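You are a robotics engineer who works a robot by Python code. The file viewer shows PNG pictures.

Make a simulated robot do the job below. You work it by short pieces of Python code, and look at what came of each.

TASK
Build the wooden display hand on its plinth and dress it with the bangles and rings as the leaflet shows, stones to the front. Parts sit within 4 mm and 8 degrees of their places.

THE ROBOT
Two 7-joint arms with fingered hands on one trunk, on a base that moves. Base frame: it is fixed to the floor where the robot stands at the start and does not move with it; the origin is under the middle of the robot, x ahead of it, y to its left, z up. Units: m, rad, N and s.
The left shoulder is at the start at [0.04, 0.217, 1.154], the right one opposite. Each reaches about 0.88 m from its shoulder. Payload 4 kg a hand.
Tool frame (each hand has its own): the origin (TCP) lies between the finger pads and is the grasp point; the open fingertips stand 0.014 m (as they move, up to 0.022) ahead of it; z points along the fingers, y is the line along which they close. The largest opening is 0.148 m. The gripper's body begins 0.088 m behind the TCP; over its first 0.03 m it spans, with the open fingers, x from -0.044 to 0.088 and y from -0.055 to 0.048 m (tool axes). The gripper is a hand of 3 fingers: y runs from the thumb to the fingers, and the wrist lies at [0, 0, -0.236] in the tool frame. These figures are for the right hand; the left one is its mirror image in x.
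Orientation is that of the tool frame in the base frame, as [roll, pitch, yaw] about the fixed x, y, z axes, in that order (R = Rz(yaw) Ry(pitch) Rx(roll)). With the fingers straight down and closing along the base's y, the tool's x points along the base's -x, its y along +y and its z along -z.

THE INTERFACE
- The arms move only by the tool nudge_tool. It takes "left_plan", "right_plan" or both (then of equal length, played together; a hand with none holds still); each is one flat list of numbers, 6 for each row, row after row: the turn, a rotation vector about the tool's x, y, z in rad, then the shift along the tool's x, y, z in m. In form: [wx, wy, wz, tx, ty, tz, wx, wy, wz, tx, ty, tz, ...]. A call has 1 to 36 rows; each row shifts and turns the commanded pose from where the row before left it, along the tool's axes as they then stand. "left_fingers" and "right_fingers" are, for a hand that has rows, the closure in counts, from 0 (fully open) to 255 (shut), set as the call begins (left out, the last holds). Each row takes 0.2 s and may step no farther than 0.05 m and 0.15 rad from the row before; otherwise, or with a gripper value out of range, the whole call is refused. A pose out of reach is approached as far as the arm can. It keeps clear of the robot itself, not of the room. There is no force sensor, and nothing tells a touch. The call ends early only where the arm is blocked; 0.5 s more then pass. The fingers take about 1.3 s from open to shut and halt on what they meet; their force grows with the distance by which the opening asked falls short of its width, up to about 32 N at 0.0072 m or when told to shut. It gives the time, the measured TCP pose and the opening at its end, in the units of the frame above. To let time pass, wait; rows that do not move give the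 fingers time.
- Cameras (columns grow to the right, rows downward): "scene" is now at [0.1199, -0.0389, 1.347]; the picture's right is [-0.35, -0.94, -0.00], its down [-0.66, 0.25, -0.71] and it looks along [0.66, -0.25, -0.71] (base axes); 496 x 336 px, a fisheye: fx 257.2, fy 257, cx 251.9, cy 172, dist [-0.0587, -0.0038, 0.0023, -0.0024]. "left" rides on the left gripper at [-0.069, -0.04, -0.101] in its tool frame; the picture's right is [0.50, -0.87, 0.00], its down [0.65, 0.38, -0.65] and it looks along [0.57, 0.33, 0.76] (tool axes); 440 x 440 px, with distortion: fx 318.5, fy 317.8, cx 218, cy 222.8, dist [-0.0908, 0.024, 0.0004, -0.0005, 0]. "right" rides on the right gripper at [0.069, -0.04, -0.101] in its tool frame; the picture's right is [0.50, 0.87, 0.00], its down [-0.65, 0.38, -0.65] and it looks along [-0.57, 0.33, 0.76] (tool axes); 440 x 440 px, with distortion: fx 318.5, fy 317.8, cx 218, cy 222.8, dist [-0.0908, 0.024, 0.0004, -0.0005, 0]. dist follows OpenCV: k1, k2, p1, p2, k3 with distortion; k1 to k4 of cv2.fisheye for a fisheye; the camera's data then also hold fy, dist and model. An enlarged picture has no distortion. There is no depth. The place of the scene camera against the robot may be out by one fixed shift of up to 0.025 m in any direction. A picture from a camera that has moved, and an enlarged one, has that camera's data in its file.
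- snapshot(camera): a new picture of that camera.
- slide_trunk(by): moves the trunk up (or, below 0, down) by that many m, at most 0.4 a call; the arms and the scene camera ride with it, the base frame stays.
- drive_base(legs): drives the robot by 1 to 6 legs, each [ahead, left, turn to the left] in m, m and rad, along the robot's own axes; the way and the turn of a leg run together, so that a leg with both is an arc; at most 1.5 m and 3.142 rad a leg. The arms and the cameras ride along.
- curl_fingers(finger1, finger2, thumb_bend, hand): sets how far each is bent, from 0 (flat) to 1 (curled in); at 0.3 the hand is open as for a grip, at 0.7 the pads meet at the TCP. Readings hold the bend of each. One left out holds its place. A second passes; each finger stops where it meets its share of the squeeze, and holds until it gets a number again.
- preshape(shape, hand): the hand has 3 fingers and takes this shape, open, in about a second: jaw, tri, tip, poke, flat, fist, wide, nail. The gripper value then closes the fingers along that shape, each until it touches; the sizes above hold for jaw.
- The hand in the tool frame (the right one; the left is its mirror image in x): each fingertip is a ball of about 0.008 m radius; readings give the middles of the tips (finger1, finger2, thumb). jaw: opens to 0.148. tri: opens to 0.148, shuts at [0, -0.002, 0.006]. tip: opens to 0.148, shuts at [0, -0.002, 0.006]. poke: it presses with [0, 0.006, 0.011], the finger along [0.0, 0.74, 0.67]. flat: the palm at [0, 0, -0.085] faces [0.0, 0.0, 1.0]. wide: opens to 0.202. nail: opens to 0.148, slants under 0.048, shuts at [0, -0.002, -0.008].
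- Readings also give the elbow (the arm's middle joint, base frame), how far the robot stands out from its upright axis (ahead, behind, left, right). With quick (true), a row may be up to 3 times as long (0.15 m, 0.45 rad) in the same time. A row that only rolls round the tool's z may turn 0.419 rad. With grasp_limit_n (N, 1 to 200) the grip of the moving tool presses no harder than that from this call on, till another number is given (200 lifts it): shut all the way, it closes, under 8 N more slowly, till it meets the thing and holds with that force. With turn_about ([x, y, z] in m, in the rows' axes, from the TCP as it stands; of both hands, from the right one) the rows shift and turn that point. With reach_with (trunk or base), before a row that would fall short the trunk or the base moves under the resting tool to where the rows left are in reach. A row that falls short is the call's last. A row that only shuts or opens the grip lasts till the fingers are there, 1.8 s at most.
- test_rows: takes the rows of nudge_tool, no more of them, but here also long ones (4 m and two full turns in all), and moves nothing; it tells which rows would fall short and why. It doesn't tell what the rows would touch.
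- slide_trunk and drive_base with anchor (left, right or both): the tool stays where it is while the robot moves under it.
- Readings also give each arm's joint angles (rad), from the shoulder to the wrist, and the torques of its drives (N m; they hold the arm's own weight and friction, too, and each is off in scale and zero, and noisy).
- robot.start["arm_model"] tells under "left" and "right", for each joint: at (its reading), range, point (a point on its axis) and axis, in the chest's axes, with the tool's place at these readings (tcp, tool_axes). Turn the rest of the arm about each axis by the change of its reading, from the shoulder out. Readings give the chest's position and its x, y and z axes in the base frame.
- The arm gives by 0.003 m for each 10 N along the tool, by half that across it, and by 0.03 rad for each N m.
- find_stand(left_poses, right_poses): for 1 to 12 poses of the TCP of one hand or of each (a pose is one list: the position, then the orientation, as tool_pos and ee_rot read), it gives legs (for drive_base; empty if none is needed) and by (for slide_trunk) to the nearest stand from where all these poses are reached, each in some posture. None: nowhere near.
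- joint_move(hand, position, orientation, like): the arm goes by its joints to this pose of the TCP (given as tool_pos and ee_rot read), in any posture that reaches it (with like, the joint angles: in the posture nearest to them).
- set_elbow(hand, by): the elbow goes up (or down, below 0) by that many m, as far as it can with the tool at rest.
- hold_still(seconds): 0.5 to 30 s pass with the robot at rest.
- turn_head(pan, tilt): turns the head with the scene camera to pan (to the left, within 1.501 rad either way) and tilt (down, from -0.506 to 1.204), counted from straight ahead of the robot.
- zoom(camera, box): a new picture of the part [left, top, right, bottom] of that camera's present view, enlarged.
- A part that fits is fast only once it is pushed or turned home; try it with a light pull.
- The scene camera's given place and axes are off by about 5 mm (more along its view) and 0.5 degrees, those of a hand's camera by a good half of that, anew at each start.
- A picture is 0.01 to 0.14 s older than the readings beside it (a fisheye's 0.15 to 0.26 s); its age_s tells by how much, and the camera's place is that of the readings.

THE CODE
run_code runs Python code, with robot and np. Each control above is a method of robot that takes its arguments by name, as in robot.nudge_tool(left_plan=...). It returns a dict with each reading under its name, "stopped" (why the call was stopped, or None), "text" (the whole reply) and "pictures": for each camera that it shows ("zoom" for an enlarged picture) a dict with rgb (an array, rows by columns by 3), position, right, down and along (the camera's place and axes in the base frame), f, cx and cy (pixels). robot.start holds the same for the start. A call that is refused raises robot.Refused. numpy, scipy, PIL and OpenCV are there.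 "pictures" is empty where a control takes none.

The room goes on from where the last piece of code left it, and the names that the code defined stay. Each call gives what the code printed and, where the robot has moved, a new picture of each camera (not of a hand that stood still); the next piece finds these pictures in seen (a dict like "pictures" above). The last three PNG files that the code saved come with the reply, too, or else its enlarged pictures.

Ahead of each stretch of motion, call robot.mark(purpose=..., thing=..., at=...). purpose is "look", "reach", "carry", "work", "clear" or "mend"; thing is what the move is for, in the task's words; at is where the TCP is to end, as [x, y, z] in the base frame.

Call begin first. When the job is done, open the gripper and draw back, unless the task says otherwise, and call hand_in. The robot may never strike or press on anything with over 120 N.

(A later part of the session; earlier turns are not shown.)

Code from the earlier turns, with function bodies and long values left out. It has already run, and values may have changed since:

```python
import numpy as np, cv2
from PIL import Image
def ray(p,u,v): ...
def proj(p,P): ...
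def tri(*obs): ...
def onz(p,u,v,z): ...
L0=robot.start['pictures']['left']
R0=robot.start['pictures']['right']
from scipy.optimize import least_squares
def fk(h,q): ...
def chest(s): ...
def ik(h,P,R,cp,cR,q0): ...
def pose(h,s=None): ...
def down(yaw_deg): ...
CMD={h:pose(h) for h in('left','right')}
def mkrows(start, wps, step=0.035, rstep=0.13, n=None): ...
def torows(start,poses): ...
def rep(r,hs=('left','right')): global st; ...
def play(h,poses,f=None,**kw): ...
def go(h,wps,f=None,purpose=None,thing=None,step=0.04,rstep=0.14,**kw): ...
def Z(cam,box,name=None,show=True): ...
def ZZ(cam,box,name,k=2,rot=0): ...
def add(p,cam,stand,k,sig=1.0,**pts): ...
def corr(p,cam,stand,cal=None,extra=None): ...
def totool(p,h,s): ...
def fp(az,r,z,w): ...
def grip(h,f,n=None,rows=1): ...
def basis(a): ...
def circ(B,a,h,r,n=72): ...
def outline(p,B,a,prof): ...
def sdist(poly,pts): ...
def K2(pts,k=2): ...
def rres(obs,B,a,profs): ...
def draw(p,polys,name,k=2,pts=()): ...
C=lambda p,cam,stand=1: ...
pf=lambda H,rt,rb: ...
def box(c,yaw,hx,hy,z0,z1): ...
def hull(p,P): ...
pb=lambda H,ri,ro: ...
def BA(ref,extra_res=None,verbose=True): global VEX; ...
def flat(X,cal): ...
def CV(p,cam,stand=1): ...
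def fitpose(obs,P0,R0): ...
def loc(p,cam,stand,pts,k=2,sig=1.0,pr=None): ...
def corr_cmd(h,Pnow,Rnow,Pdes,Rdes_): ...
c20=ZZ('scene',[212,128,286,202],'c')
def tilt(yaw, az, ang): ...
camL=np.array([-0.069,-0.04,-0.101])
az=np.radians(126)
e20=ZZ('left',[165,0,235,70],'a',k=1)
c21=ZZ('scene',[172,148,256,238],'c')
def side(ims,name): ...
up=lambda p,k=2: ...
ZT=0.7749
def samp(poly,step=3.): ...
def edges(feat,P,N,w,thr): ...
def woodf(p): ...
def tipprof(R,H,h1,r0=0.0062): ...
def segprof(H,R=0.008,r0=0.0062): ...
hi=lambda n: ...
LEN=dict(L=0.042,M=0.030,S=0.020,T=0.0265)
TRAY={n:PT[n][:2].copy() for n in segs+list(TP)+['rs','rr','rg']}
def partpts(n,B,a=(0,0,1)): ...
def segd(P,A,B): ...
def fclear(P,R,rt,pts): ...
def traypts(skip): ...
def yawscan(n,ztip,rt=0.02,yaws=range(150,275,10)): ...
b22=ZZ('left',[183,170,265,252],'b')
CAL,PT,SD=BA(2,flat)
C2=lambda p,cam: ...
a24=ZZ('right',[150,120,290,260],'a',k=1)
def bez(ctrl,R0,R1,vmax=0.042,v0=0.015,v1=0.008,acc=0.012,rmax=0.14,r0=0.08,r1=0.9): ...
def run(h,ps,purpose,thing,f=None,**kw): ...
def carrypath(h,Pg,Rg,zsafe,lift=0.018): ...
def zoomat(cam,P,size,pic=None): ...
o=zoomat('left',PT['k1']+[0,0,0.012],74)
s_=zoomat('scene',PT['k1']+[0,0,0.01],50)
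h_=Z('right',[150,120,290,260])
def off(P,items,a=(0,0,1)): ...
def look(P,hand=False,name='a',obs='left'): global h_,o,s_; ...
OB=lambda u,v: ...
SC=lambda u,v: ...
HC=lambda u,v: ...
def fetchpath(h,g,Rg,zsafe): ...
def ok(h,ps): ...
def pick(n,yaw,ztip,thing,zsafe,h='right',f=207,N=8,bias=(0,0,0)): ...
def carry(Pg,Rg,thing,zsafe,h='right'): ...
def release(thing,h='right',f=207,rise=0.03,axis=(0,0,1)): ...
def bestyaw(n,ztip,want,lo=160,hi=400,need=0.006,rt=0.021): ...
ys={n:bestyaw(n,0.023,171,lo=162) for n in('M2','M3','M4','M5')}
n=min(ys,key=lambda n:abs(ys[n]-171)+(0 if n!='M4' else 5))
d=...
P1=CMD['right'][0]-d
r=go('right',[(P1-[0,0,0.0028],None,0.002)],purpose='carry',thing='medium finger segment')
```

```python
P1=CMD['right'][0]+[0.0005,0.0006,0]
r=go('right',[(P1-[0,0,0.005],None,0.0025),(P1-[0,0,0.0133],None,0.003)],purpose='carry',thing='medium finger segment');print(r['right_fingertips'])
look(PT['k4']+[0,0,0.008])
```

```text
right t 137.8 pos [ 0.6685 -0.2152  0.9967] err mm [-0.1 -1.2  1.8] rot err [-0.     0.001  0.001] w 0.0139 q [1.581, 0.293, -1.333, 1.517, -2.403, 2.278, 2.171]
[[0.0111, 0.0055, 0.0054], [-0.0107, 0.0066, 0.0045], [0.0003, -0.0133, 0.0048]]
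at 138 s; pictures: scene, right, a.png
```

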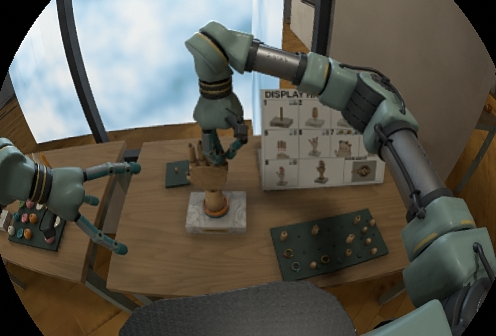

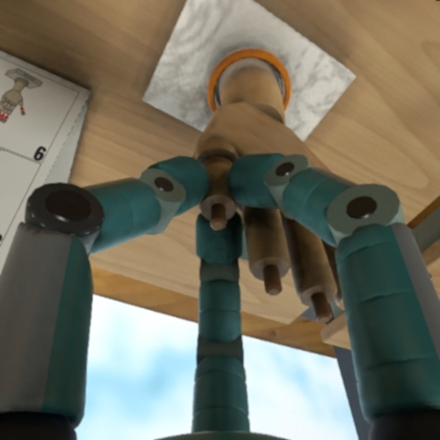

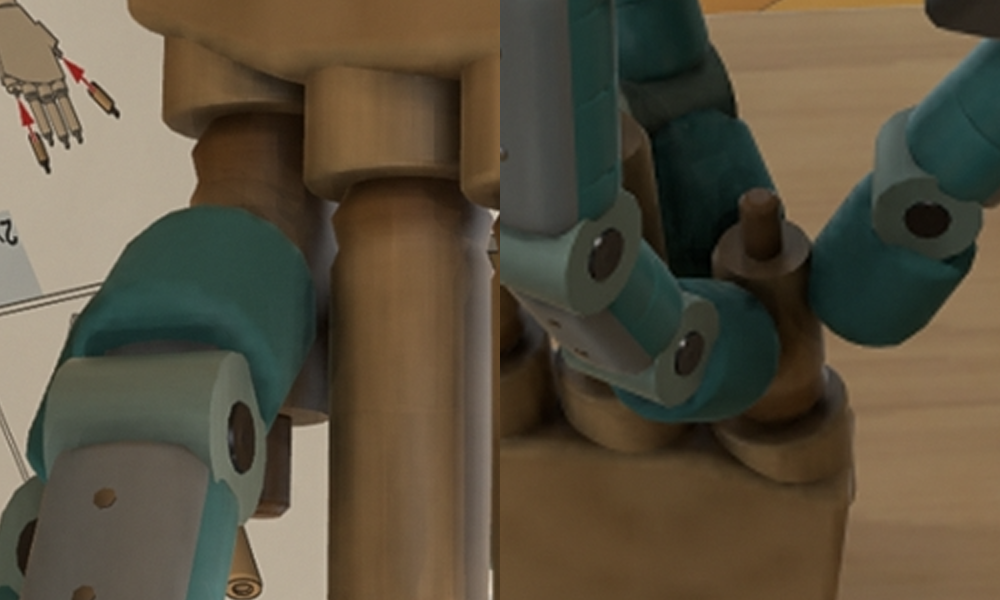

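```python
release('medium finger segment',rise=0.06)
uvec=PT['k1']-PT['k4'];uvec[2]=0;uvec/=np.linalg.norm(uvec);fvec=np.array([-uvec[1],uvec[0],0]);print(uvec,fvec)
for p,stand,l in((c20,1,[(178,627),(280,698)]),(c21,2,[(229,329),(312,387)])):
    q=corr(p,'scene',stand);n=np.cross(*[ray(q,*K2(uv))[1] for uv in l]);a=np.cross(n,fvec);a*=np.sign(a[2])/np.linalg.norm(a);print(np.degrees(np.arctan2(a@uvec,a[2])))
def axdir(deg):return np.sin(np.radians(deg))*uvec+np.cos(np.radians(deg))*np.array([0,0,1.])
AT=axdir(35);ims=[]
for p,cam,stand,cr in((b22,'left',2,(0,300,580,880)),(c20,'scene',1,(450,750,80,380)),(e20,'left',1,None)):
    q=corr(p,cam,stand);e=PT['kt']-0
    dv=proj(q,PT['kt'])[0]-{id(b22):K2((796,165)),id(c20):K2((166,540)),id(e20):np.array([158,138])}[id(p)]
    im=draw(q,[proj(q,circ(PT['kt'],AT,h,r_))-dv for h,r_ in((-0.0012,0.0028),(-0.01,0.0028),(-0.01,0.0095))],None,k=2 if cr else 1)
    ims.append(im[cr[0]:cr[1],cr[2]:cr[3]] if cr else im[:300,50:350])
side(ims,'a')
```

```text
right t 139.1 pos [ 0.6679 -0.2134  0.9947] err mm [-0.7  0.6 -0.2] rot err [-0.     0.003  0.003] w 0.029 q [1.58, 0.293, -1.333, 1.517, -2.405, 2.276, 2.173]
tips [[0.0191, 0.0109, 0.006], [-0.0192, 0.0113, 0.006], [-0.0001, -0.0227, 0.0049]]
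right t 140.4 pos [ 0.6669 -0.2147  1.0558] err mm [-1.7 -0.7  0.9] rot err [-0.     0.003  0.003] w 0.0274 q [1.709, 0.279, -1.34, 1.457, -2.342, 2.347, 2.11]
[0.1611 0.9869 0.    ] [-0.9869  0.1611  0.    ]
39.32612394062067
37.53497494930147
at 140 s; pictures: scene, right, a.png
```

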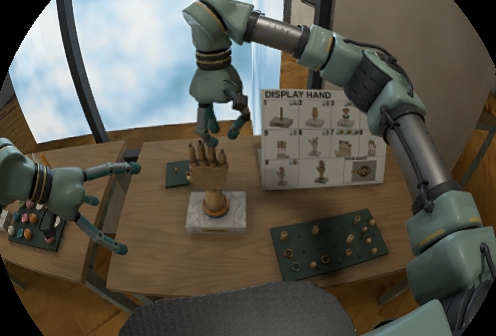

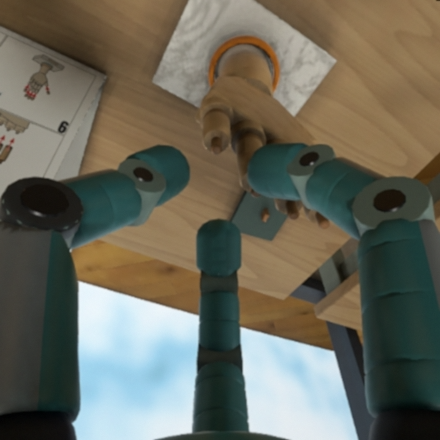

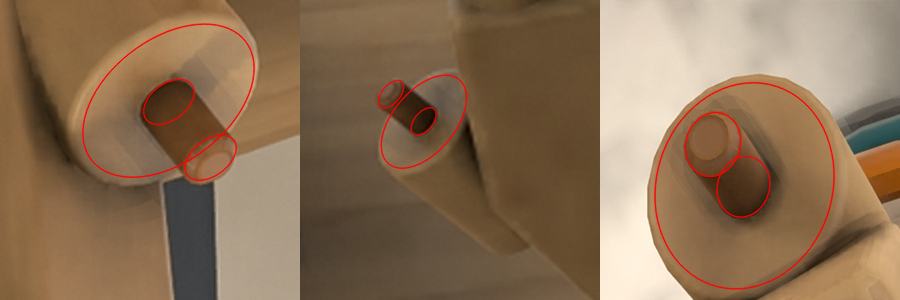

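```python
def play2(pl,pr,fl=None,fr=None):
    n=max(len(pl),len(pr));pl=pl+[pl[-1]]*(n-len(pl));pr=pr+[pr[-1]]*(n-len(pr))
    a=dict(left_plan=torows(CMD['left'],pl),right_plan=torows(CMD['right'],pr))
    t=robot.test_rows(**a)['text']
    if not t.startswith('every row'):raise RuntimeError(t)
    if fl is not None:a['left_fingers']=fl
    if fr is not None:a['right_fingers']=fr
    r=robot.nudge_tool(**a);CMD['left']=pl[-1];CMD['right']=pr[-1];rep(r);return r
OBSP=(CMD['left'][0].copy(),CMD['left'][1].copy())
Pr,Rr=CMD['right'];Pl,Rl=CMD['left'];gL=np.r_[TRAY['M1'],ZT+0.023+0.0055]
pr=bez([Pr,Pr+[-0.02,-0.06,0.03],[0.56,-0.45,1.04],[0.52,-0.60,0.96]],Rr,down(225),v0=0.025,v1=0.015,vmax=0.045)
pl=bez([Pl,[0.53,-0.12,1.02],[0.53,-0.30,0.99],gL+[0,0,0.10],gL+[0,0,0.03]],Rl,down(-45),v0=0.01,v1=0.012,vmax=0.038,r0=0.02,r1=0.8)
print(len(pl),len(pr))
robot.mark(purpose='reach',thing='medium segment for the thumb',at=[float(v) for v in pl[-1][0]])
r=play2(pl,pr,fl=207);print(r['left_fingertips'],r['left_elbow'])
a30=ZZ('left',[150,110,290,250],'a',k=1)
```

```text
14 12
left t 144.8 pos [ 0.5584 -0.3431  0.8317] err mm [ 0.2  0.4 -1.7] rot err [-0.001  0.001  0.003] w 0.0279 q [1.396, -0.218, -1.648, 1.379, -2.299, 1.81, 1.784]
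right t 144.8 pos [ 0.5195 -0.6006  0.9602] err mm [-0.5 -0.6  0.2] rot err [ 0.003 -0.002 -0.003] w 0.0274 q [1.651, 1.438, -1.513, 2.108, -2.194, 2.068, 0.812]
[[-0.0192, 0.0105, 0.0057], [0.0192, 0.0107, 0.0062], [-0.0001, -0.0227, 0.0059]] [0.5204, -0.0637, 1.0964]
at 145 s; pictures: scene, right, left, a.png
```

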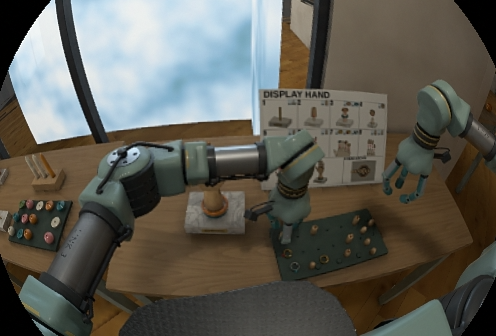

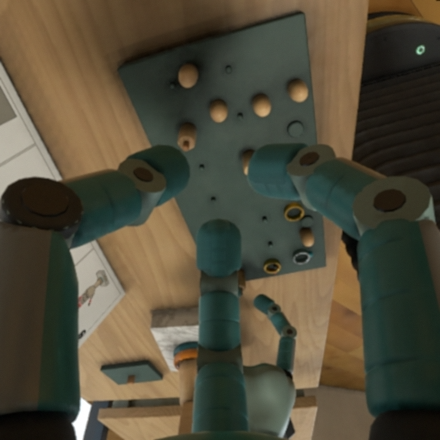

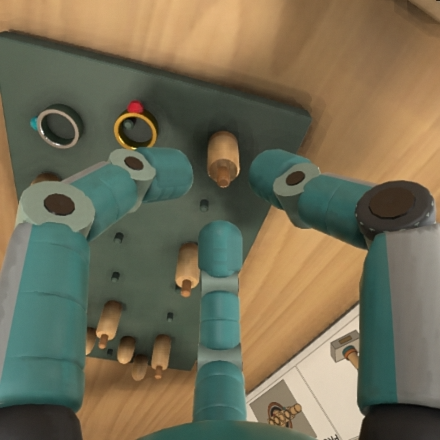

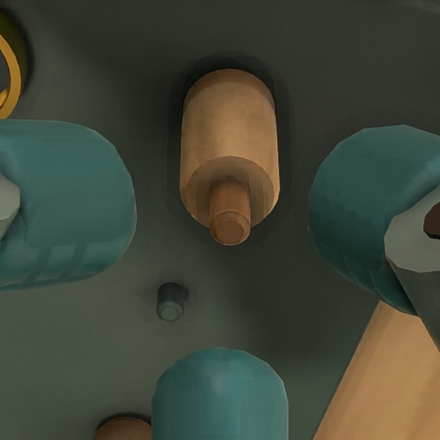

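```python
b30=ZZ('left',[20,65,170,175],'b')
P,R=pose('left');q=onz(C2(a30,'left'),231,230,PT['M1'][2]);print(q-P)
g=CMD['left'][0]+np.r_[(q-P)[:2],-0.03+0.001]
r=go('left',[(g+[0,0,0.012],None,0.009),(g,None,0.006)],purpose='reach',thing='medium segment for the thumb')
r=grip('left',255,8);del TRAY['M1']
a31=ZZ('left',[150,110,290,250],'a',k=1)
```

```text
[ 0.0015 -0.0006 -0.018 ]
left t 146.3 pos [ 0.561 -0.344  0.804] err mm [ 1.4  0.1 -0.4] rot err [-0.001  0.001  0.003] w 0.0279 q [1.344, -0.227, -1.676, 1.335, -2.321, 1.765, 1.78]
left t 147.6 pos [ 0.5615 -0.3441  0.8036] err mm [ 1.9 -0.  -0.8] rot err [-0.001  0.001  0.003] w 0.0121 q [1.344, -0.229, -1.677, 1.333, -2.321, 1.765, 1.778]
tips [[-0.0118, 0.007, 0.0049], [0.0097, 0.006, 0.0058], [-0.0012, -0.0142, 0.0053]]
at 148 s; pictures: scene, left, b.png, a.png
```

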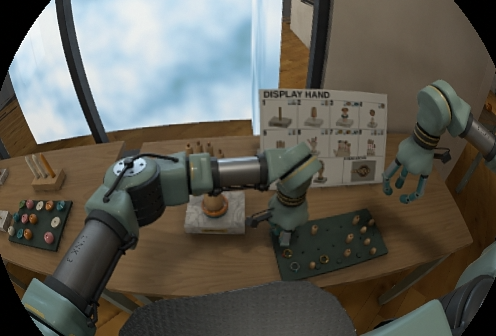

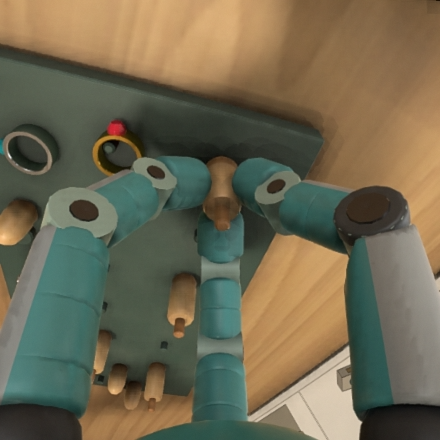

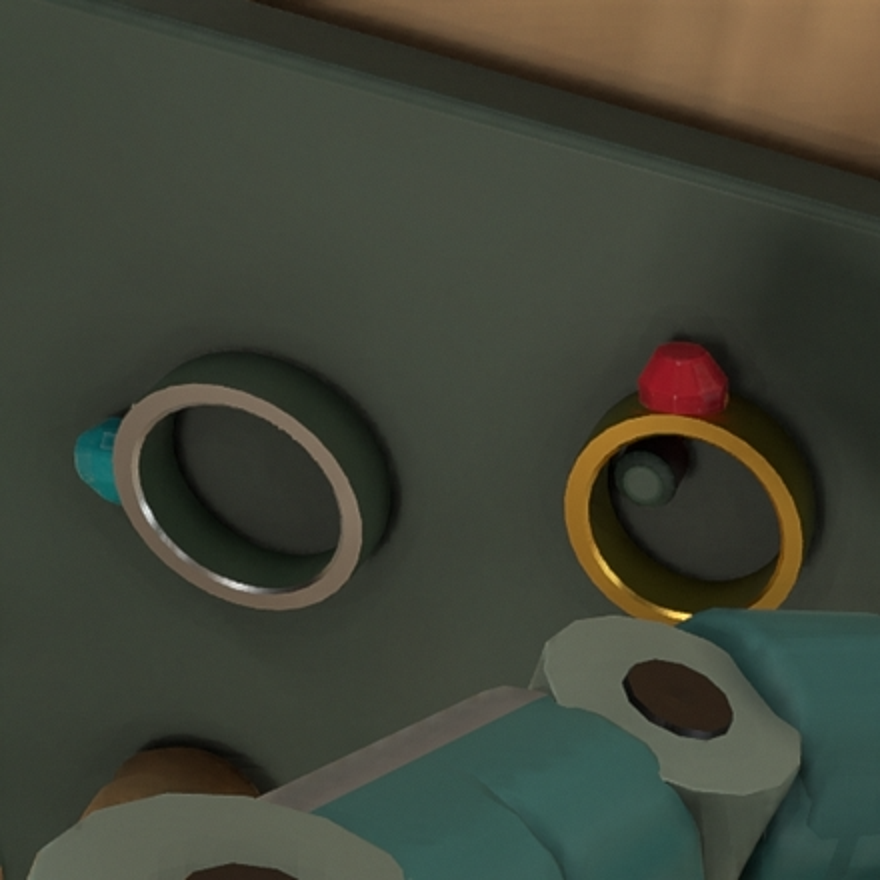

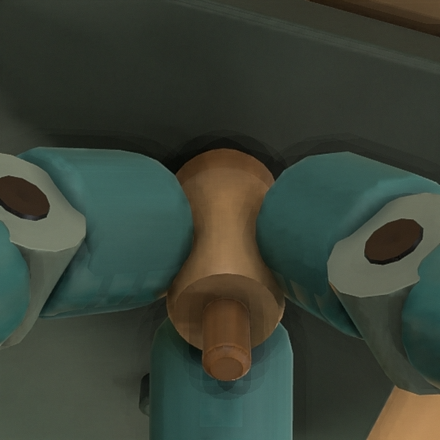

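```python
BUILT={'k1':['L'],'k2':['L'],'k3':['L'],'k4':['M'],'kt':[]}
def modelpts(skip=None):
    out=[]
    for k,l in BUILT.items():
        a=AT if k=='kt' else np.array([0,0,1.]);B=PT[k]-a*0.01
        if k!=skip: out+= [circ(B,a,-0.002,0.0105,16)]+([] if l else [circ(B,a,h,0.0028,8) for h in(0.005,0.01)])
        for n in l:
            if k!=skip:out.append(partpts(n,B,a))
            B=B+a*LEN[n]
    c=(PT['k2']+PT['k3'])/2
    out.append(np.array([[*(c[:2]+uvec[:2]*x+fvec[:2]*y),z] for x in np.linspace(-.045,.045,10) for y in(-.012,0,.012) for z in np.linspace(0.92,0.965,8)]))
    return np.concatenate(out)
def bodyclear(ps,pts,h):
    m=[]
    for P,R in ps:
        cam=P+R@np.array([0.075 if h=='right' else -0.075,-0.044,-0.108])
        m.append(min((segd(pts,P-R[:,2]*0.10,P-R[:,2]*0.24)-0.06).min(),(np.linalg.norm(pts-cam,axis=1)-0.03).min(),fclear(P,R,0.0135,pts),(segd(pts,P,P+R[:,2]*0.022)-0.008).min()))
    return np.round(np.array(m)*1e3)
azu=np.degrees(np.arctan2(uvec[1],uvec[0]));Rth=tilt(azu-90,azu-180,35);print(Rth[:,2],AT)
def thumbpath(Pg):
    P0,R0=CMD['left'];A=P0+[0,0,0.018];B=Pg+AT*0.025
    return [(P0+[0,0,0.006],R0),(A,R0)]+bez([A,A+[-0.01,0,0.10],[0.53,-0.18,0.98],[0.55,-0.02,1.03],B+AT*0.08,B],R0,Rth,v1=0.018,r0=0.1,r1=0.85)+[(Pg+AT*0.012,Rth),(Pg+AT*0.004,Rth),(Pg,Rth)]
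Pg=PT['kt']+AT*(0.004+0.029);ps=thumbpath(Pg);print(bodyclear(ps,modelpts('kt'),'left'),bodyclear([(Pg-AT*0.015,Rth)],modelpts('kt'),'left'));ok('left',ps)
assert bodyclear(ps,modelpts('kt'),'left').min()>3
r=run('left',ps,'carry','medium segment for the thumb')
s_=zoomat('scene',PT['kt']+AT*0.008,50);h_=Z('left',[150,90,290,230]);side([up(s_)[196:796,246:746],up(h_)[0:600,140:740]],'a')
```

```text
[-0.0924 -0.5661 -0.8192] [0.0924 0.5661 0.8192]
[91. 91. 92. 87. 72. 60. 51. 47. 50. 55. 50. 52. 57. 51. 35. 24. 16. 12. 10.] [1.]
left t 151.9 pos [ 0.6852 -0.1092  0.9663] err mm [ 1.  -0.7 -0.5] rot err [0.004 0.002 0.002] w 0.0121 q [1.337, 0.503, -1.126, 1.422, -1.906, 1.785, 1.691]
at 152 s; pictures: scene, left, a.png
```

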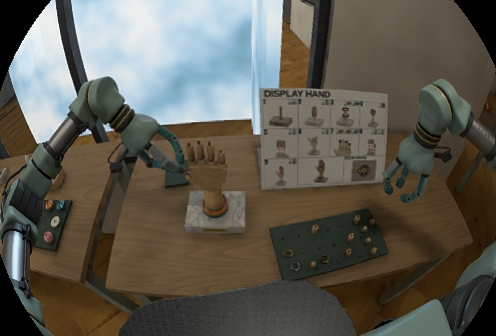

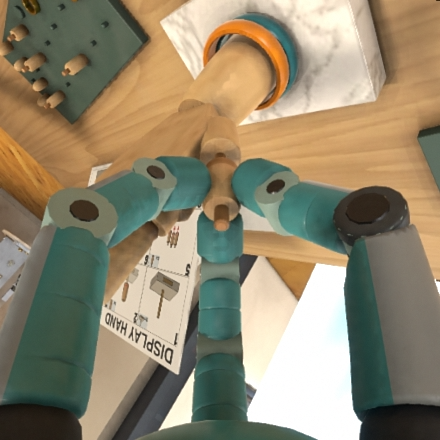

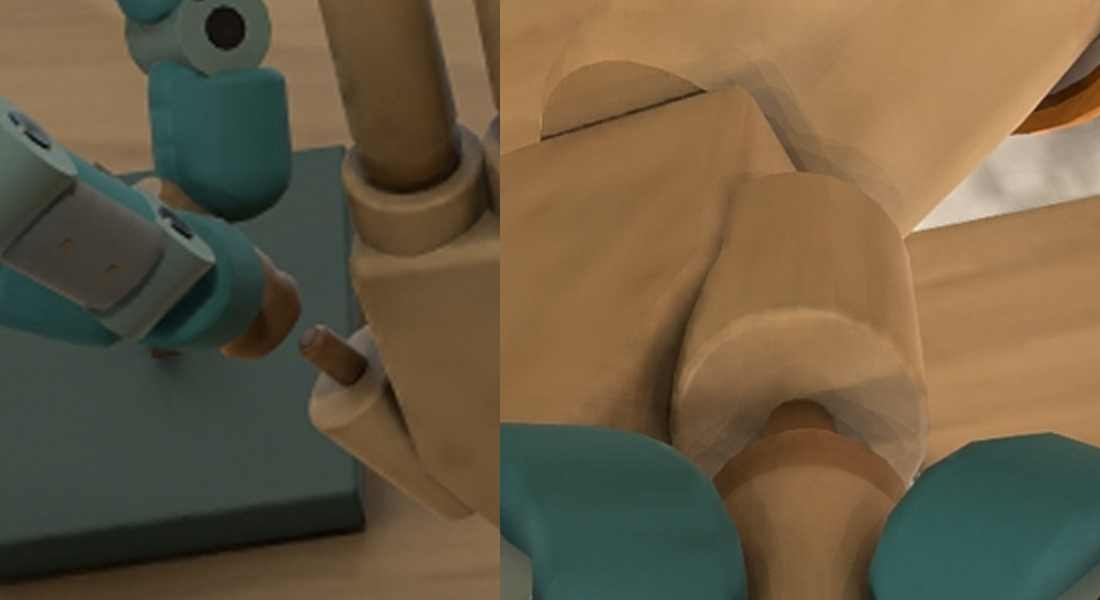

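```python
S0_=lambda u,v:K2((u+246,v+196));H0=lambda u,v:K2((u-500+140,v))
ps_,ph_=C2(s_,'scene'),C2(h_,'left')
BOT={'b':[(0,0.006),(0.0033,0.0077),(0.02,0.0077)],'b0':[(0,0.006),(0.0033,0.0077)],'k':[(-0.0108,0.0103)],'p':[(-0.01,0.0028),(-0.0012,0.0028),(0,0.0016)]}
ob=[(ps_,'b',np.array([S0_(*q) for q in[(301,305),(285,338),(250,358),(226,353),(292,278)]])),(ph_,'b',np.array([H0(*q) for q in[(808,428),(740,450),(715,480),(880,462),(903,492)]]))]
s1=least_squares(lambda x:rres(ob,x,AT,BOT),PT['kt']+AT*0.004,x_scale=1e-3);print(np.round(s1.fun,1))
op=[(ps_,'p',np.array([S0_(*q) for q in[(299,347),(320,324),(346,386),(367,362),(322,370),(345,342)]])),(ph_,'p',np.array([H0(*q) for q in[(801,399),(768,425),(835,425)]])),(ph_,'k',np.array([H0(*q) for q in[(672,410),(927,425)]]))]
s2=least_squares(lambda x:rres(op,x,AT,BOT),PT['kt'],x_scale=1e-3);print(np.round(s2.fun,1),s2.x-PT['kt'])
d=s1.x-s2.x;gap=d@AT;d=d-gap*AT;print('gap',gap,'d',d)
```

```text
[-0.2 -0.5 -0.3 -0.3  0.5  0.9  0.6 -0.7 -0.9  0.4]
[ 0.2  0.1  1.1  0.9  0.6 -0.3 -1.  -0.6  0.5  2.8  1.8] [ 0.0012  0.0002 -0.0005]
gap 0.005319893746551818 d [-0.0016  0.0014 -0.0008]
at 152 s; pictures: none, as the robot has not moved
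```

```python
P1=CMD['left'][0]-d*0.9-AT*0.004
r=go('left',[(P1,None,0.0025)],purpose='carry',thing='medium segment for the thumb')
s_=zoomat('scene',PT['kt']+AT*0.008,50);h_=Z('left',[150,90,290,230]);side([up(s_)[196:796,246:746],up(h_)[0:600,140:740]],'a')
```

```text
left t 152.6 pos [ 0.6867 -0.1127  0.9629] err mm [ 1.4 -0.6 -1.3] rot err [0.004 0.002 0.002] w 0.0121 q [1.333, 0.492, -1.129, 1.415, -1.908, 1.78, 1.693]
at 153 s; pictures: scene, left, a.png
```

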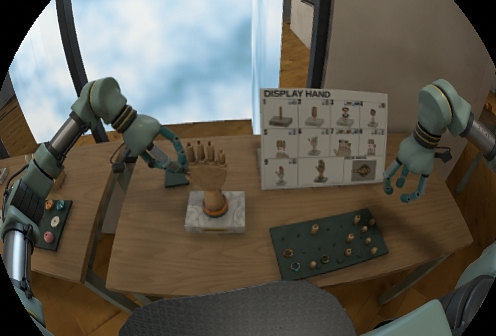

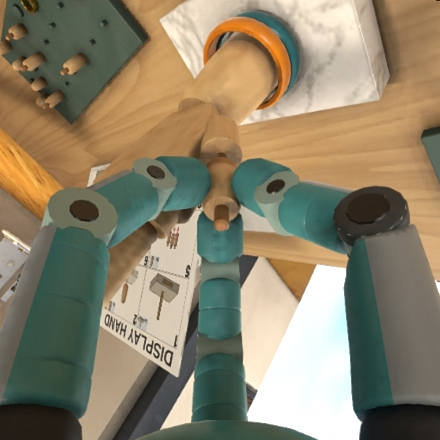

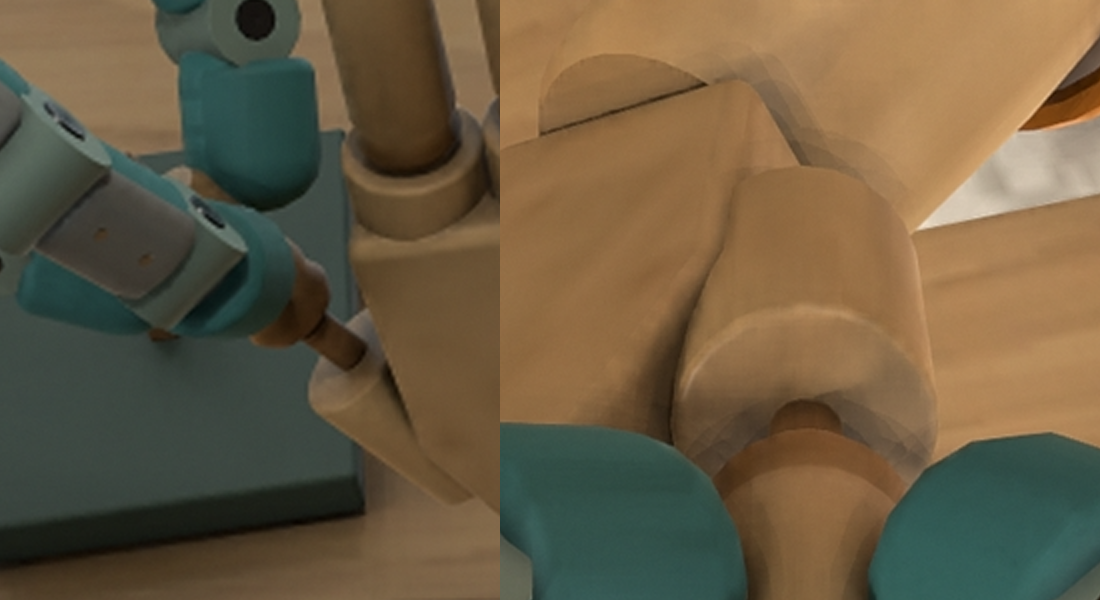

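```python
ps_,ph_=C2(s_,'scene'),C2(h_,'left')
ob=[(ps_,'b',np.array([S0_(*q) for q in[(330,294),(314,327),(279,347),(255,342),(321,267)]])),(ph_,'b',np.array([H0(*q) for q in[(808,428),(740,450),(715,480),(880,462),(903,492)]]))]
s1=least_squares(lambda x:rres(ob,x,AT,BOT),PT['kt']+AT*0.002,x_scale=1e-3)
op=[(ps_,'p',np.array([S0_(*q) for q in[(345,370),(366,346),(321,354),(344,326)]])),(ph_,'p',np.array([H0(*q) for q in[(806,400),(771,425),(841,425)]])),(ph_,'k',np.array([H0(*q) for q in[(673,410),(937,425)]]))]
s2=least_squares(lambda x:rres(op,x,AT,BOT),PT['kt'],x_scale=1e-3);print(np.round(s2.fun,1),s2.x-PT['kt'])
d=s1.x-s2.x;gap=d@AT;d=d-gap*AT;print('gap',gap,'d',d)
if np.linalg.norm(d)<0.0014:
    P1=CMD['left'][0]-d*0.6
    r=go('left',[(P1-AT*0.005,None,0.0025),(P1-AT*(0.011+gap),None,0.003)],purpose='carry',thing='medium segment for the thumb');print(r['left_fingertips'])
    s_=zoomat('scene',PT['kt']+AT*0.008,50);h_=Z('left',[150,90,290,230]);side([up(s_)[196:796,246:746],up(h_)[0:600,140:740]],'a')
```

```text
[ 0.2  0.6  0.1  0.2 -0.3 -0.   0.8  2.7  2.1] [ 0.0021  0.0002 -0.0017]
gap 0.0008011604648246902 d [-0.0001 -0.      0.    ]
left t 154.1 pos [ 0.6842 -0.1185  0.9541] err mm [-0.   0.3 -0.5] rot err [0.004 0.002 0.002] w 0.0129 q [1.316, 0.483, -1.129, 1.424, -1.916, 1.759, 1.71]
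[[-0.0119, 0.0064, 0.0049], [0.0097, 0.006, 0.0058], [-0.0012, -0.0142, 0.0053]]
at 154 s; pictures: scene, left, a.png
```

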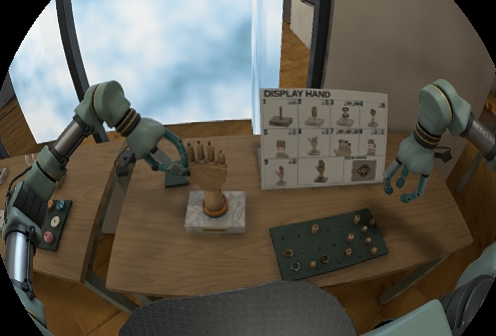

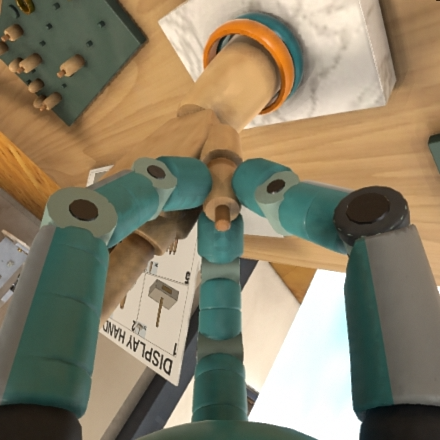

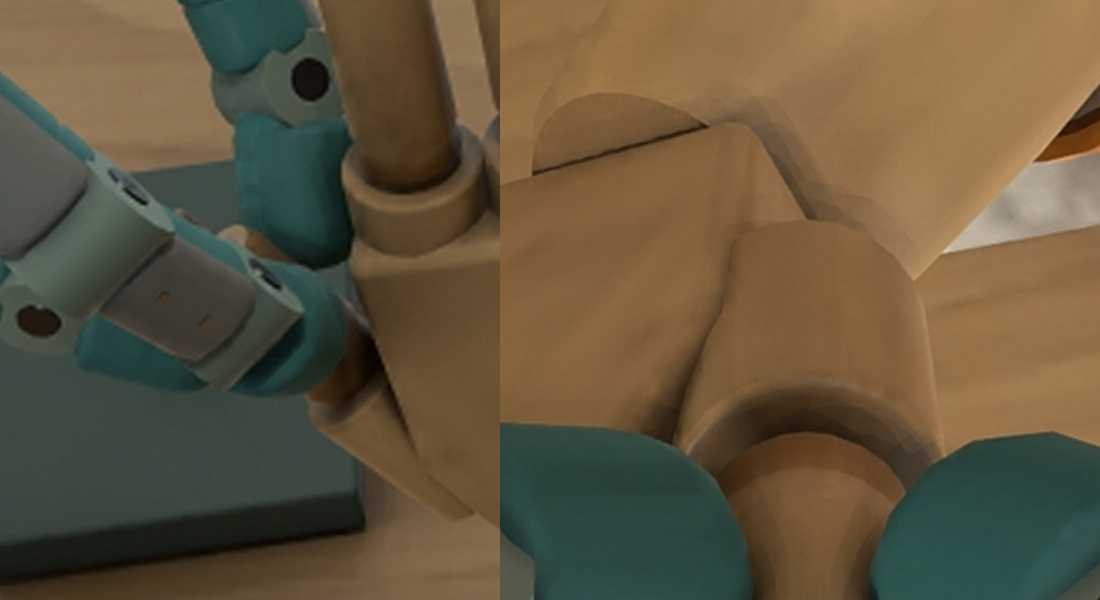

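```python
BUILT['kt']=['M']
release('medium segment for the thumb',h='left',f=220,rise=0.035,axis=AT)
p=C2(b30,'left');RP={'o':[(0.0084,0.0108)],'i':[(0.0084,0.0087)]}
STONE={}
for n,oo,ii,tip in(('rs',[(113,455),(190,383),(363,535),(280,610),(130,408),(310,430),(165,568)],[(139,462),(205,403),(342,525),(275,590)],(78,458)),('rr',[(564,505),(665,414),(804,535),(590,440),(770,460),(600,592)],[(588,510),(670,434),(781,535)],(683,349))):
    s=least_squares(lambda x:rres([(p,'o',K2(oo)),(p,'i',K2(ii))],[x[0],x[1],ZT],[0,0,1],{'o':[(0.0084,x[2])],'i':[(0.0084,x[3])]}),[*TRAY[n],0.0108,0.0087],x_scale=1e-3)
    v=onz(p,*K2(tip),ZT+0.0042)[:2]-s.x[:2];w=PT['tealst' if n=='rs' else 'red'][:2]-PT[n][:2]
    print(n,s.x,np.round(s.fun.std(),2),np.linalg.norm(v),np.degrees(np.arctan2(v[1],v[0]))%360,np.degrees(np.arctan2(w[1],w[0]))%360)
Ro=tilt(-24,-54,40);Po=np.array([0.674+0.35*np.cos(az),-0.183+0.35*np.sin(az),1.08])-Ro@camL;OBSP=(Po,Ro)
Pl,Rl=CMD['left'];pl=bez([Pl,Pl+AT*0.06,Po+[0.03,0.02,0],Po],Rl,Ro,v0=0.02,v1=0.015)
Pr,Rr=CMD['right'];A=np.r_[TRAY['rs'],ZT+0.05];pr=bez([Pr,[0.50,-0.45,0.95],A+[0,0,0.07],A],Rr,down(253),v0=0.015,v1=0.012)
robot.mark(purpose='reach',thing='silver ring with the teal stone',at=[float(v) for v in A])
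r=play2(pl,pr,fl=0,fr=197);print(r['right_fingertips'])
a32=ZZ('right',[170,105,270,205],'a');o=zoomat('left',PT['kt']+AT*0.01,90);Image.fromarray(o['rgb']).save('b.png')
```

```text
left t 155.4 pos [ 0.6835 -0.1193  0.9538] err mm [-0.7 -0.5 -0.8] rot err [0.004 0.002 0.002] w 0.0202 q [1.314, 0.482, -1.129, 1.426, -1.918, 1.758, 1.71]
tips [[-0.0145, 0.0078, 0.0056], [0.0146, 0.0094, 0.007], [0.0001, -0.0179, 0.0056]]
left t 156.5 pos [ 0.6875 -0.1002  0.9816] err mm [ 0.  -1.3 -1.6] rot err [0.004 0.002 0.002] w 0.0203 q [1.372, 0.511, -1.129, 1.405, -1.888, 1.813, 1.669]
rs [ 0.4738 -0.3539  0.011   0.0089] 0.84 0.016102241698323156 187.078414196748 183.7016584546477
rr [ 0.5134 -0.3458  0.011   0.0089] 0.49 0.015119697110039668 99.40809148276432 98.95741977455859
left t 159.9 pos [ 0.5418 -0.0021  1.0528] err mm [-0.4 -0.2 -1.1] rot err [-0.003  0.001 -0.001] w 0.1464 q [1.264, 1.086, -0.829, 2.393, -1.988, 1.574, 1.927]
right t 159.9 pos [ 0.4739 -0.3539  0.8256] err mm [1.1 0.5 0.7] rot err [-0.005 -0.     0.001] w 0.0338 q [1.311, 0.803, -1.639, 2.421, -2.48, 1.873, 1.375]
[[0.0212, 0.0129, 0.0059], [-0.0215, 0.0134, 0.0056], [0.0, -0.0245, 0.0062]]
at 160 s; pictures: scene, right, left, a.png, b.png
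```

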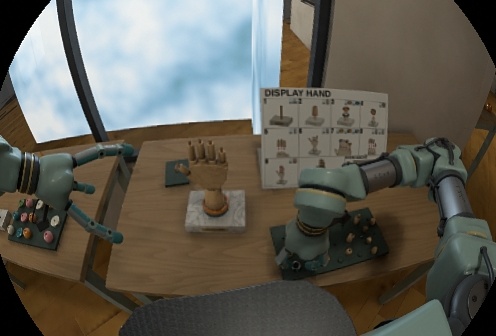

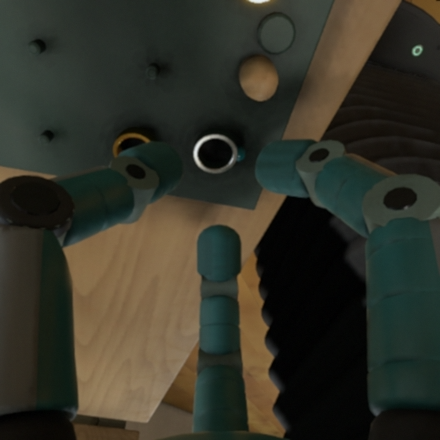

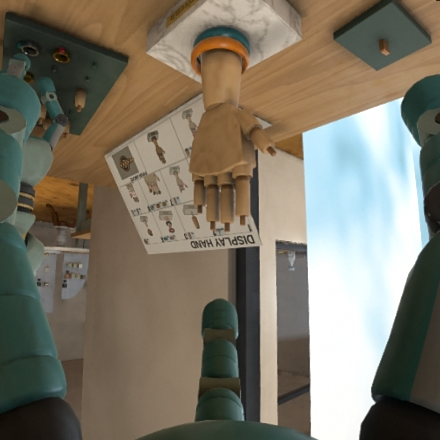

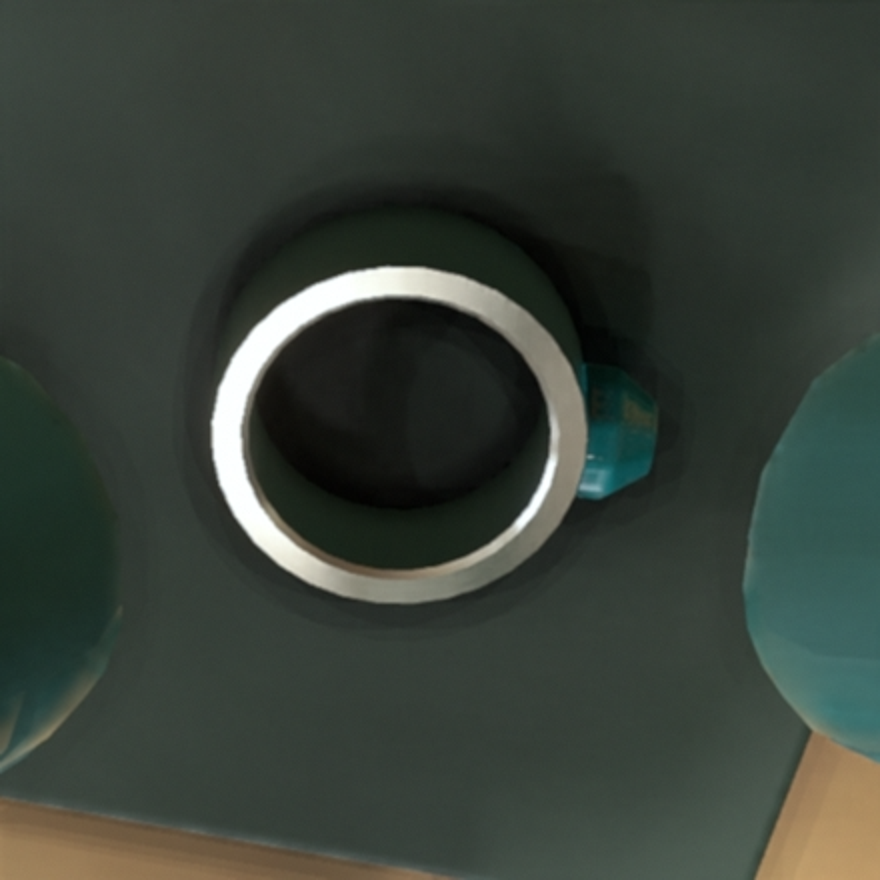

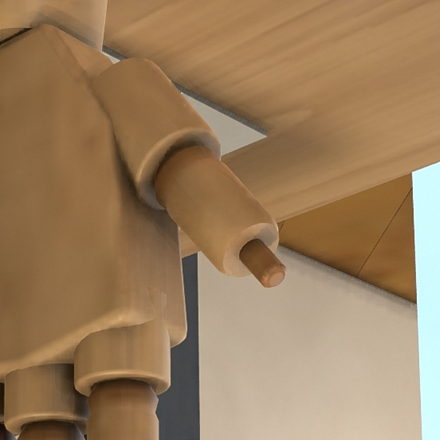

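```python
def ringfit(p,oo,tip,z,init):
    s=least_squares(lambda x:rres([(p,'o',K2(oo))],[x[0],x[1],z],[0,0,1],{'o':[(0.0084,x[2])]}),[*init,0.011],x_scale=1e-3)
    a=None
    if tip is not None: v=onz(p,*K2(tip),z+0.0042)[:2]-s.x[:2];a=np.degrees(np.arctan2(v[1],v[0]))%360
    print('ring',s.x,np.round(s.fun.std(),2),'stone',a,'rel TCP',s.x[:2]-pose('right')[0][:2]);return s.x[:2],a
c,a=ringfit(C2(a32,'right'),[(211,430),(400,266),(587,435),(400,604),(265,318),(535,320),(265,552),(535,550)],(655,433),ZT,TRAY['rs'])
t=np.linspace(0,2*np.pi,40);stone=np.concatenate([np.stack([np.full(40,x),r_*np.cos(t),4.2+r_*np.sin(t)],1) for x,r_ in((10.8,3.8),(12.3,3.8),(13.8,2.9),(15.4,1.9))])
for th in(38,41,44,47,50):
    b=np.array([19.8*np.cos(np.radians(th)),19.8*np.sin(np.radians(th)),10.3]);dn=np.sqrt(19.8**2+22**2-2*19.8*22*np.cos(np.radians(90-th)))
    print(th,'stone clear',round(np.linalg.norm(stone-b,axis=1).min()-10.5,1),'ring bottom below neighbour top',round(10.3-(np.sqrt(max(0,10.5**2-(dn-7.8)**2))-1.2),1))
```

```text
ring [ 0.4717 -0.3555  0.0109] 0.31 stone 186.59500994994303 rel TCP [-0.0022 -0.0016]
38 stone clear -0.1 ring bottom below neighbour top 11.5
41 stone clear 0.4 ring bottom below neighbour top 7.4
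44 stone clear 0.9 ring bottom below neighbour top 5.6
47 stone clear 1.5 ring bottom below neighbour top 4.3
50 stone clear 2.1 ring bottom below neighbour top 3.4
at 160 s; pictures: none, as the robot has not moved
```

```python
g=np.r_[CMD['right'][0][:2]+[-0.0013,-0.0012],0.7880]
r=go('right',[(g+[0,0,0.012],down(257.7),0.013),(g+[0,0,0.003],None,0.0045),(g,None,0.003)],f=205,purpose='reach',thing='silver ring with the teal stone');print(r['right_fingertips'])
a33=ZZ('right',[165,140,275,250],'a',k=1)
```

```text
right t 161.3 pos [ 0.472  -0.3563  0.7889] err mm [ 0.5 -0.7  0.9] rot err [0.001 0.004 0.002] w 0.0298 q [1.258, 0.803, -1.717, 2.375, -2.543, 1.778, 1.318]
[[0.0186, 0.0108, 0.0052], [-0.0191, 0.011, 0.0066], [0.0004, -0.0223, 0.0062]]
at 161 s; pictures: scene, right, a.png
```

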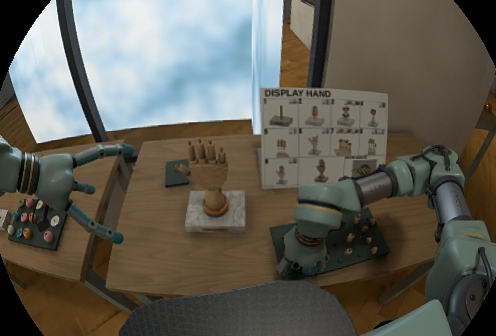

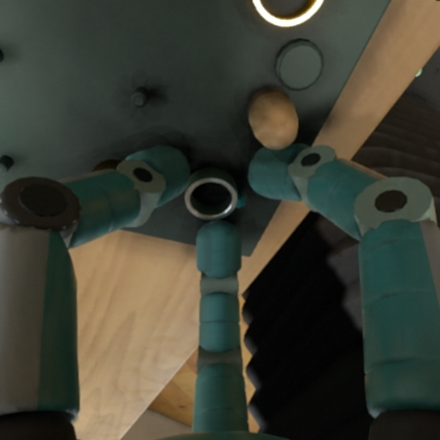

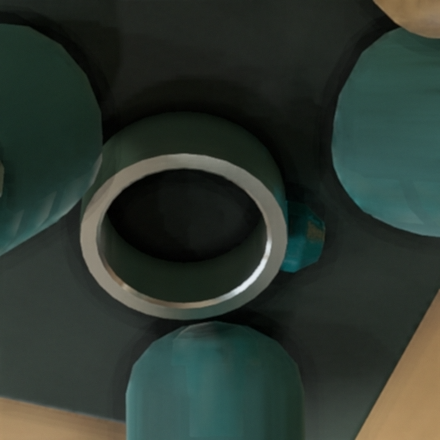

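```python
def toolcam(p,h='right'):
    sx=1 if h=='right' else -1;ref,s=(R0,robot.start) if h=='right' else (L0,robot.start)
    al=np.array([-0.566*sx,0.328,0.756]);al/=np.linalg.norm(al);ri=np.array([0.5,0.866*sx,0]);ri-=al*(ri@al);ri/=np.linalg.norm(ri)
    q=dict(p);q.update(position=np.array([0.0693*sx,-0.04,-0.1012]),right=ri,down=np.cross(al,ri),along=al)
    cal=dict(CAL);cal['st']={};return corr(q,h,2,cal)
def ringtool(p,oo,tip=None,k=1,r=0.0109):
    q=toolcam(p);oo=K2(oo,k)
    s=least_squares(lambda x:sdist(outline(q,x,[0,0,1],[(0,r)]),oo),[0,0,0.006],x_scale=1e-3);a=None
    if tip is not None:v=onz(q,*K2(tip,k),s.x[2]+0.0042)-s.x;a=np.degrees(np.arctan2(v[1],v[0]))
    print('ring top centre in tool',s.x*1e3,np.round(s.fun.std(),2),'stone angle in tool',a);return s.x,a
c,a=ringtool(a33,[(81,236),(185,153),(288,236),(185,320),(110,178),(260,178),(110,295),(258,294)],(324,235))
q=toolcam(a33);print(onz(q,215,322,0.004)*1e3,proj(q,[[0,0,0.004],[-0.0217,0.0125,0.004]]))
```

```text
ring top centre in tool [-1.2191 -0.9228  5.6833] 0.78 stone angle in tool 69.29288616280883
[-8.1398  6.7568  4.    ] [[197.7695 245.7463]
 [199.6031 417.1089]]
at 161 s; pictures: none, as the robot has not moved
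```

```python
q=toolcam(a24);G=[onz(q,*uv,z) for uv,z in(((222,338),-0.0115),((225,342),-0.0125),((215,338),-0.0115),((210,327),-0.0105))];print(np.array(G)*1e3)
GC=np.array([0.0008,0.0015,0]);GC[:2]=0.5*(GC[:2]+np.mean(G,0)[:2]);print(GC)
dv=CMD['right'][1]@np.r_[(c-GC)[:2],0];print(dv)
g=CMD['right'][0]+dv
r=go('right',[(g+[0,0,0.001],None),(g+[0,0,-0.0006],None)],purpose='reach',thing='silver ring with the teal stone')
r=grip('right',255,6)
a34=ZZ('right',[165,140,275,250],'a',k=1)
```

```text
[[  0.6846   2.4103 -11.5   ]
 [  1.0738   2.5885 -12.5   ]
 [  0.265    1.6733 -11.5   ]
 [  0.7438   0.704  -10.5   ]]
[0.0007 0.0017 0.    ]
[ 0.003   0.0014 -0.    ]
right t 162.4 pos [ 0.4745 -0.3542  0.7884] err mm [0.1 0.  1. ] rot err [0.001 0.004 0.002] w 0.0311 q [1.26, 0.796, -1.716, 2.367, -2.539, 1.778, 1.314]
right t 163.3 pos [ 0.4737 -0.3543  0.7904] err mm [-0.7 -0.1  3. ] rot err [0.002 0.005 0.002] w 0.0134 q [1.262, 0.798, -1.712, 2.365, -2.534, 1.777, 1.312]
tips [[0.0138, 0.0074, 0.0073], [-0.0146, 0.0084, 0.0066], [-0.0002, -0.0161, 0.007]]
at 163 s; pictures: scene, right, a.png
```

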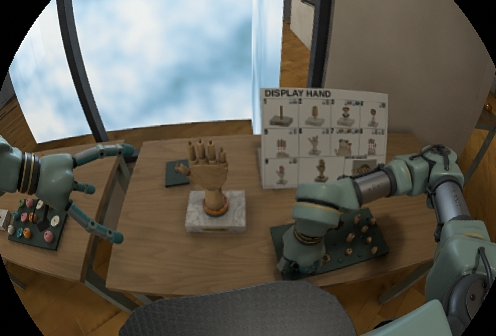

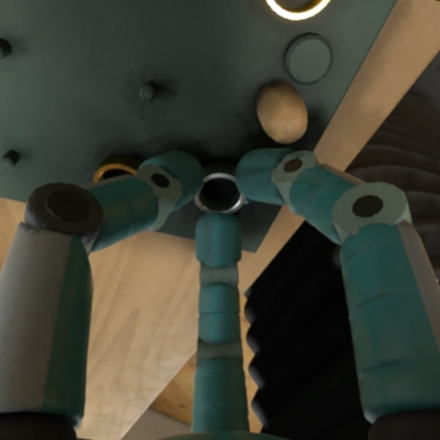

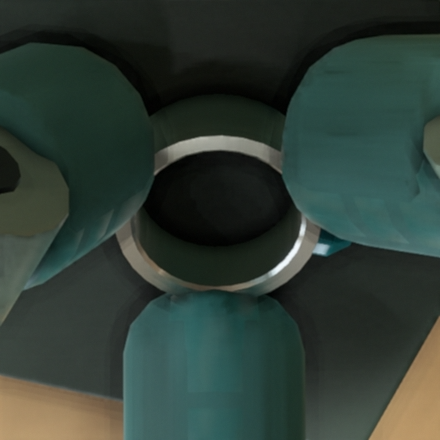

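```python
g=CMD['right'][0]
r=go('right',[(g+[0,0,0.008],None,0.004),(g+[0,0,0.024],None,0.008)],purpose='carry',thing='silver ring with the teal stone');print(r['right_fingertips'])
a35=Z('right',[165,140,275,250]);o=zoomat('left',g+[0,0,0.016],74);side([a35['rgb'],o['rgb']],'a')
```

```text
right t 164.7 pos [ 0.4735 -0.3541  0.8114] err mm [-0.9  0.1  0. ] rot err [0.001 0.005 0.002] w 0.0181 q [1.304, 0.803, -1.686, 2.398, -2.491, 1.815, 1.311]
[[0.0141, 0.0082, 0.0044], [-0.0142, 0.0075, 0.0054], [0.0003, -0.016, 0.0053]]
at 165 s; pictures: scene, right, a.png
```

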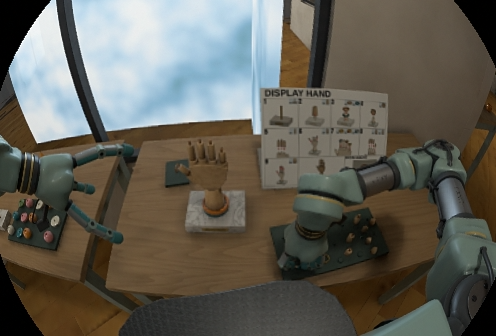

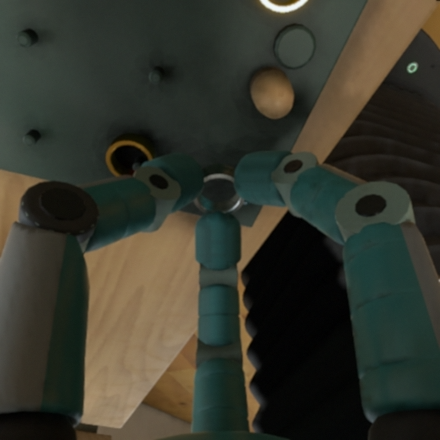

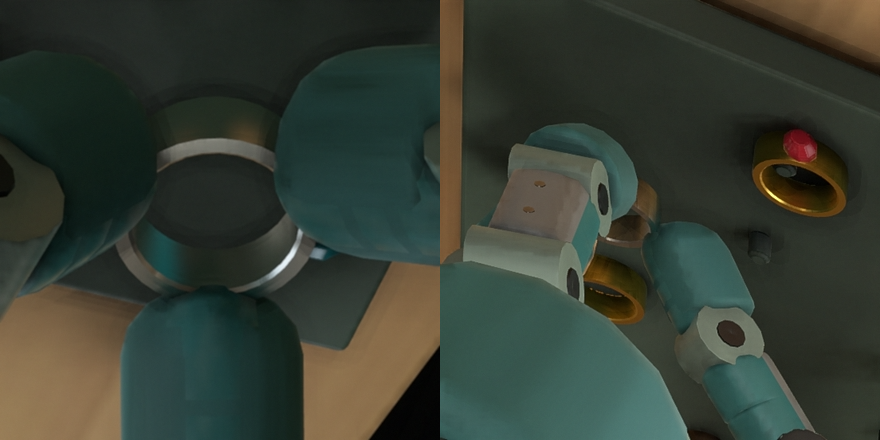

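```python
AZF=np.degrees(np.arctan2(fvec[1],fvec[0]));print(AZF)
TOP={k:PT[k]+[0,0,0.042] for k in('k1','k2','k3')};TOP['k4']=PT['k4']+[0,0,0.030]
yaw=257.7-(186.7-AZF)
Pg=TOP['k1']+[-0.0003,-0.0005,0.003+0.0155];P0,R0_=CMD['right']
ps=bez([P0,P0+[0,0,0.09],[0.52,-0.30,1.09],Pg+[-0.03,-0.03,0.055],Pg+[0,0,0.045],Pg],R0_,down(yaw));print(bodyclear(ps,modelpts(),'right'));ok('right',ps)
r=run('right',ps,'carry','silver ring with the teal stone')
look(TOP['k1']+[0,0,0.004],hand=True)
```

```text
170.73133055560763
[160. 156. 148. 140. 131. 122. 104.  86.  70.  47.  26.  13.  -3.  -6.]
right t 168.9 pos [ 0.677  -0.15    1.0481] err mm [-0.4  0.4 -0.1] rot err [ 0.001 -0.001  0.005] w 0.0 q [1.822, 0.117, -1.546, 1.267, -2.061, 2.091, 0.993]
at 169 s; pictures: scene, right, a.png
```

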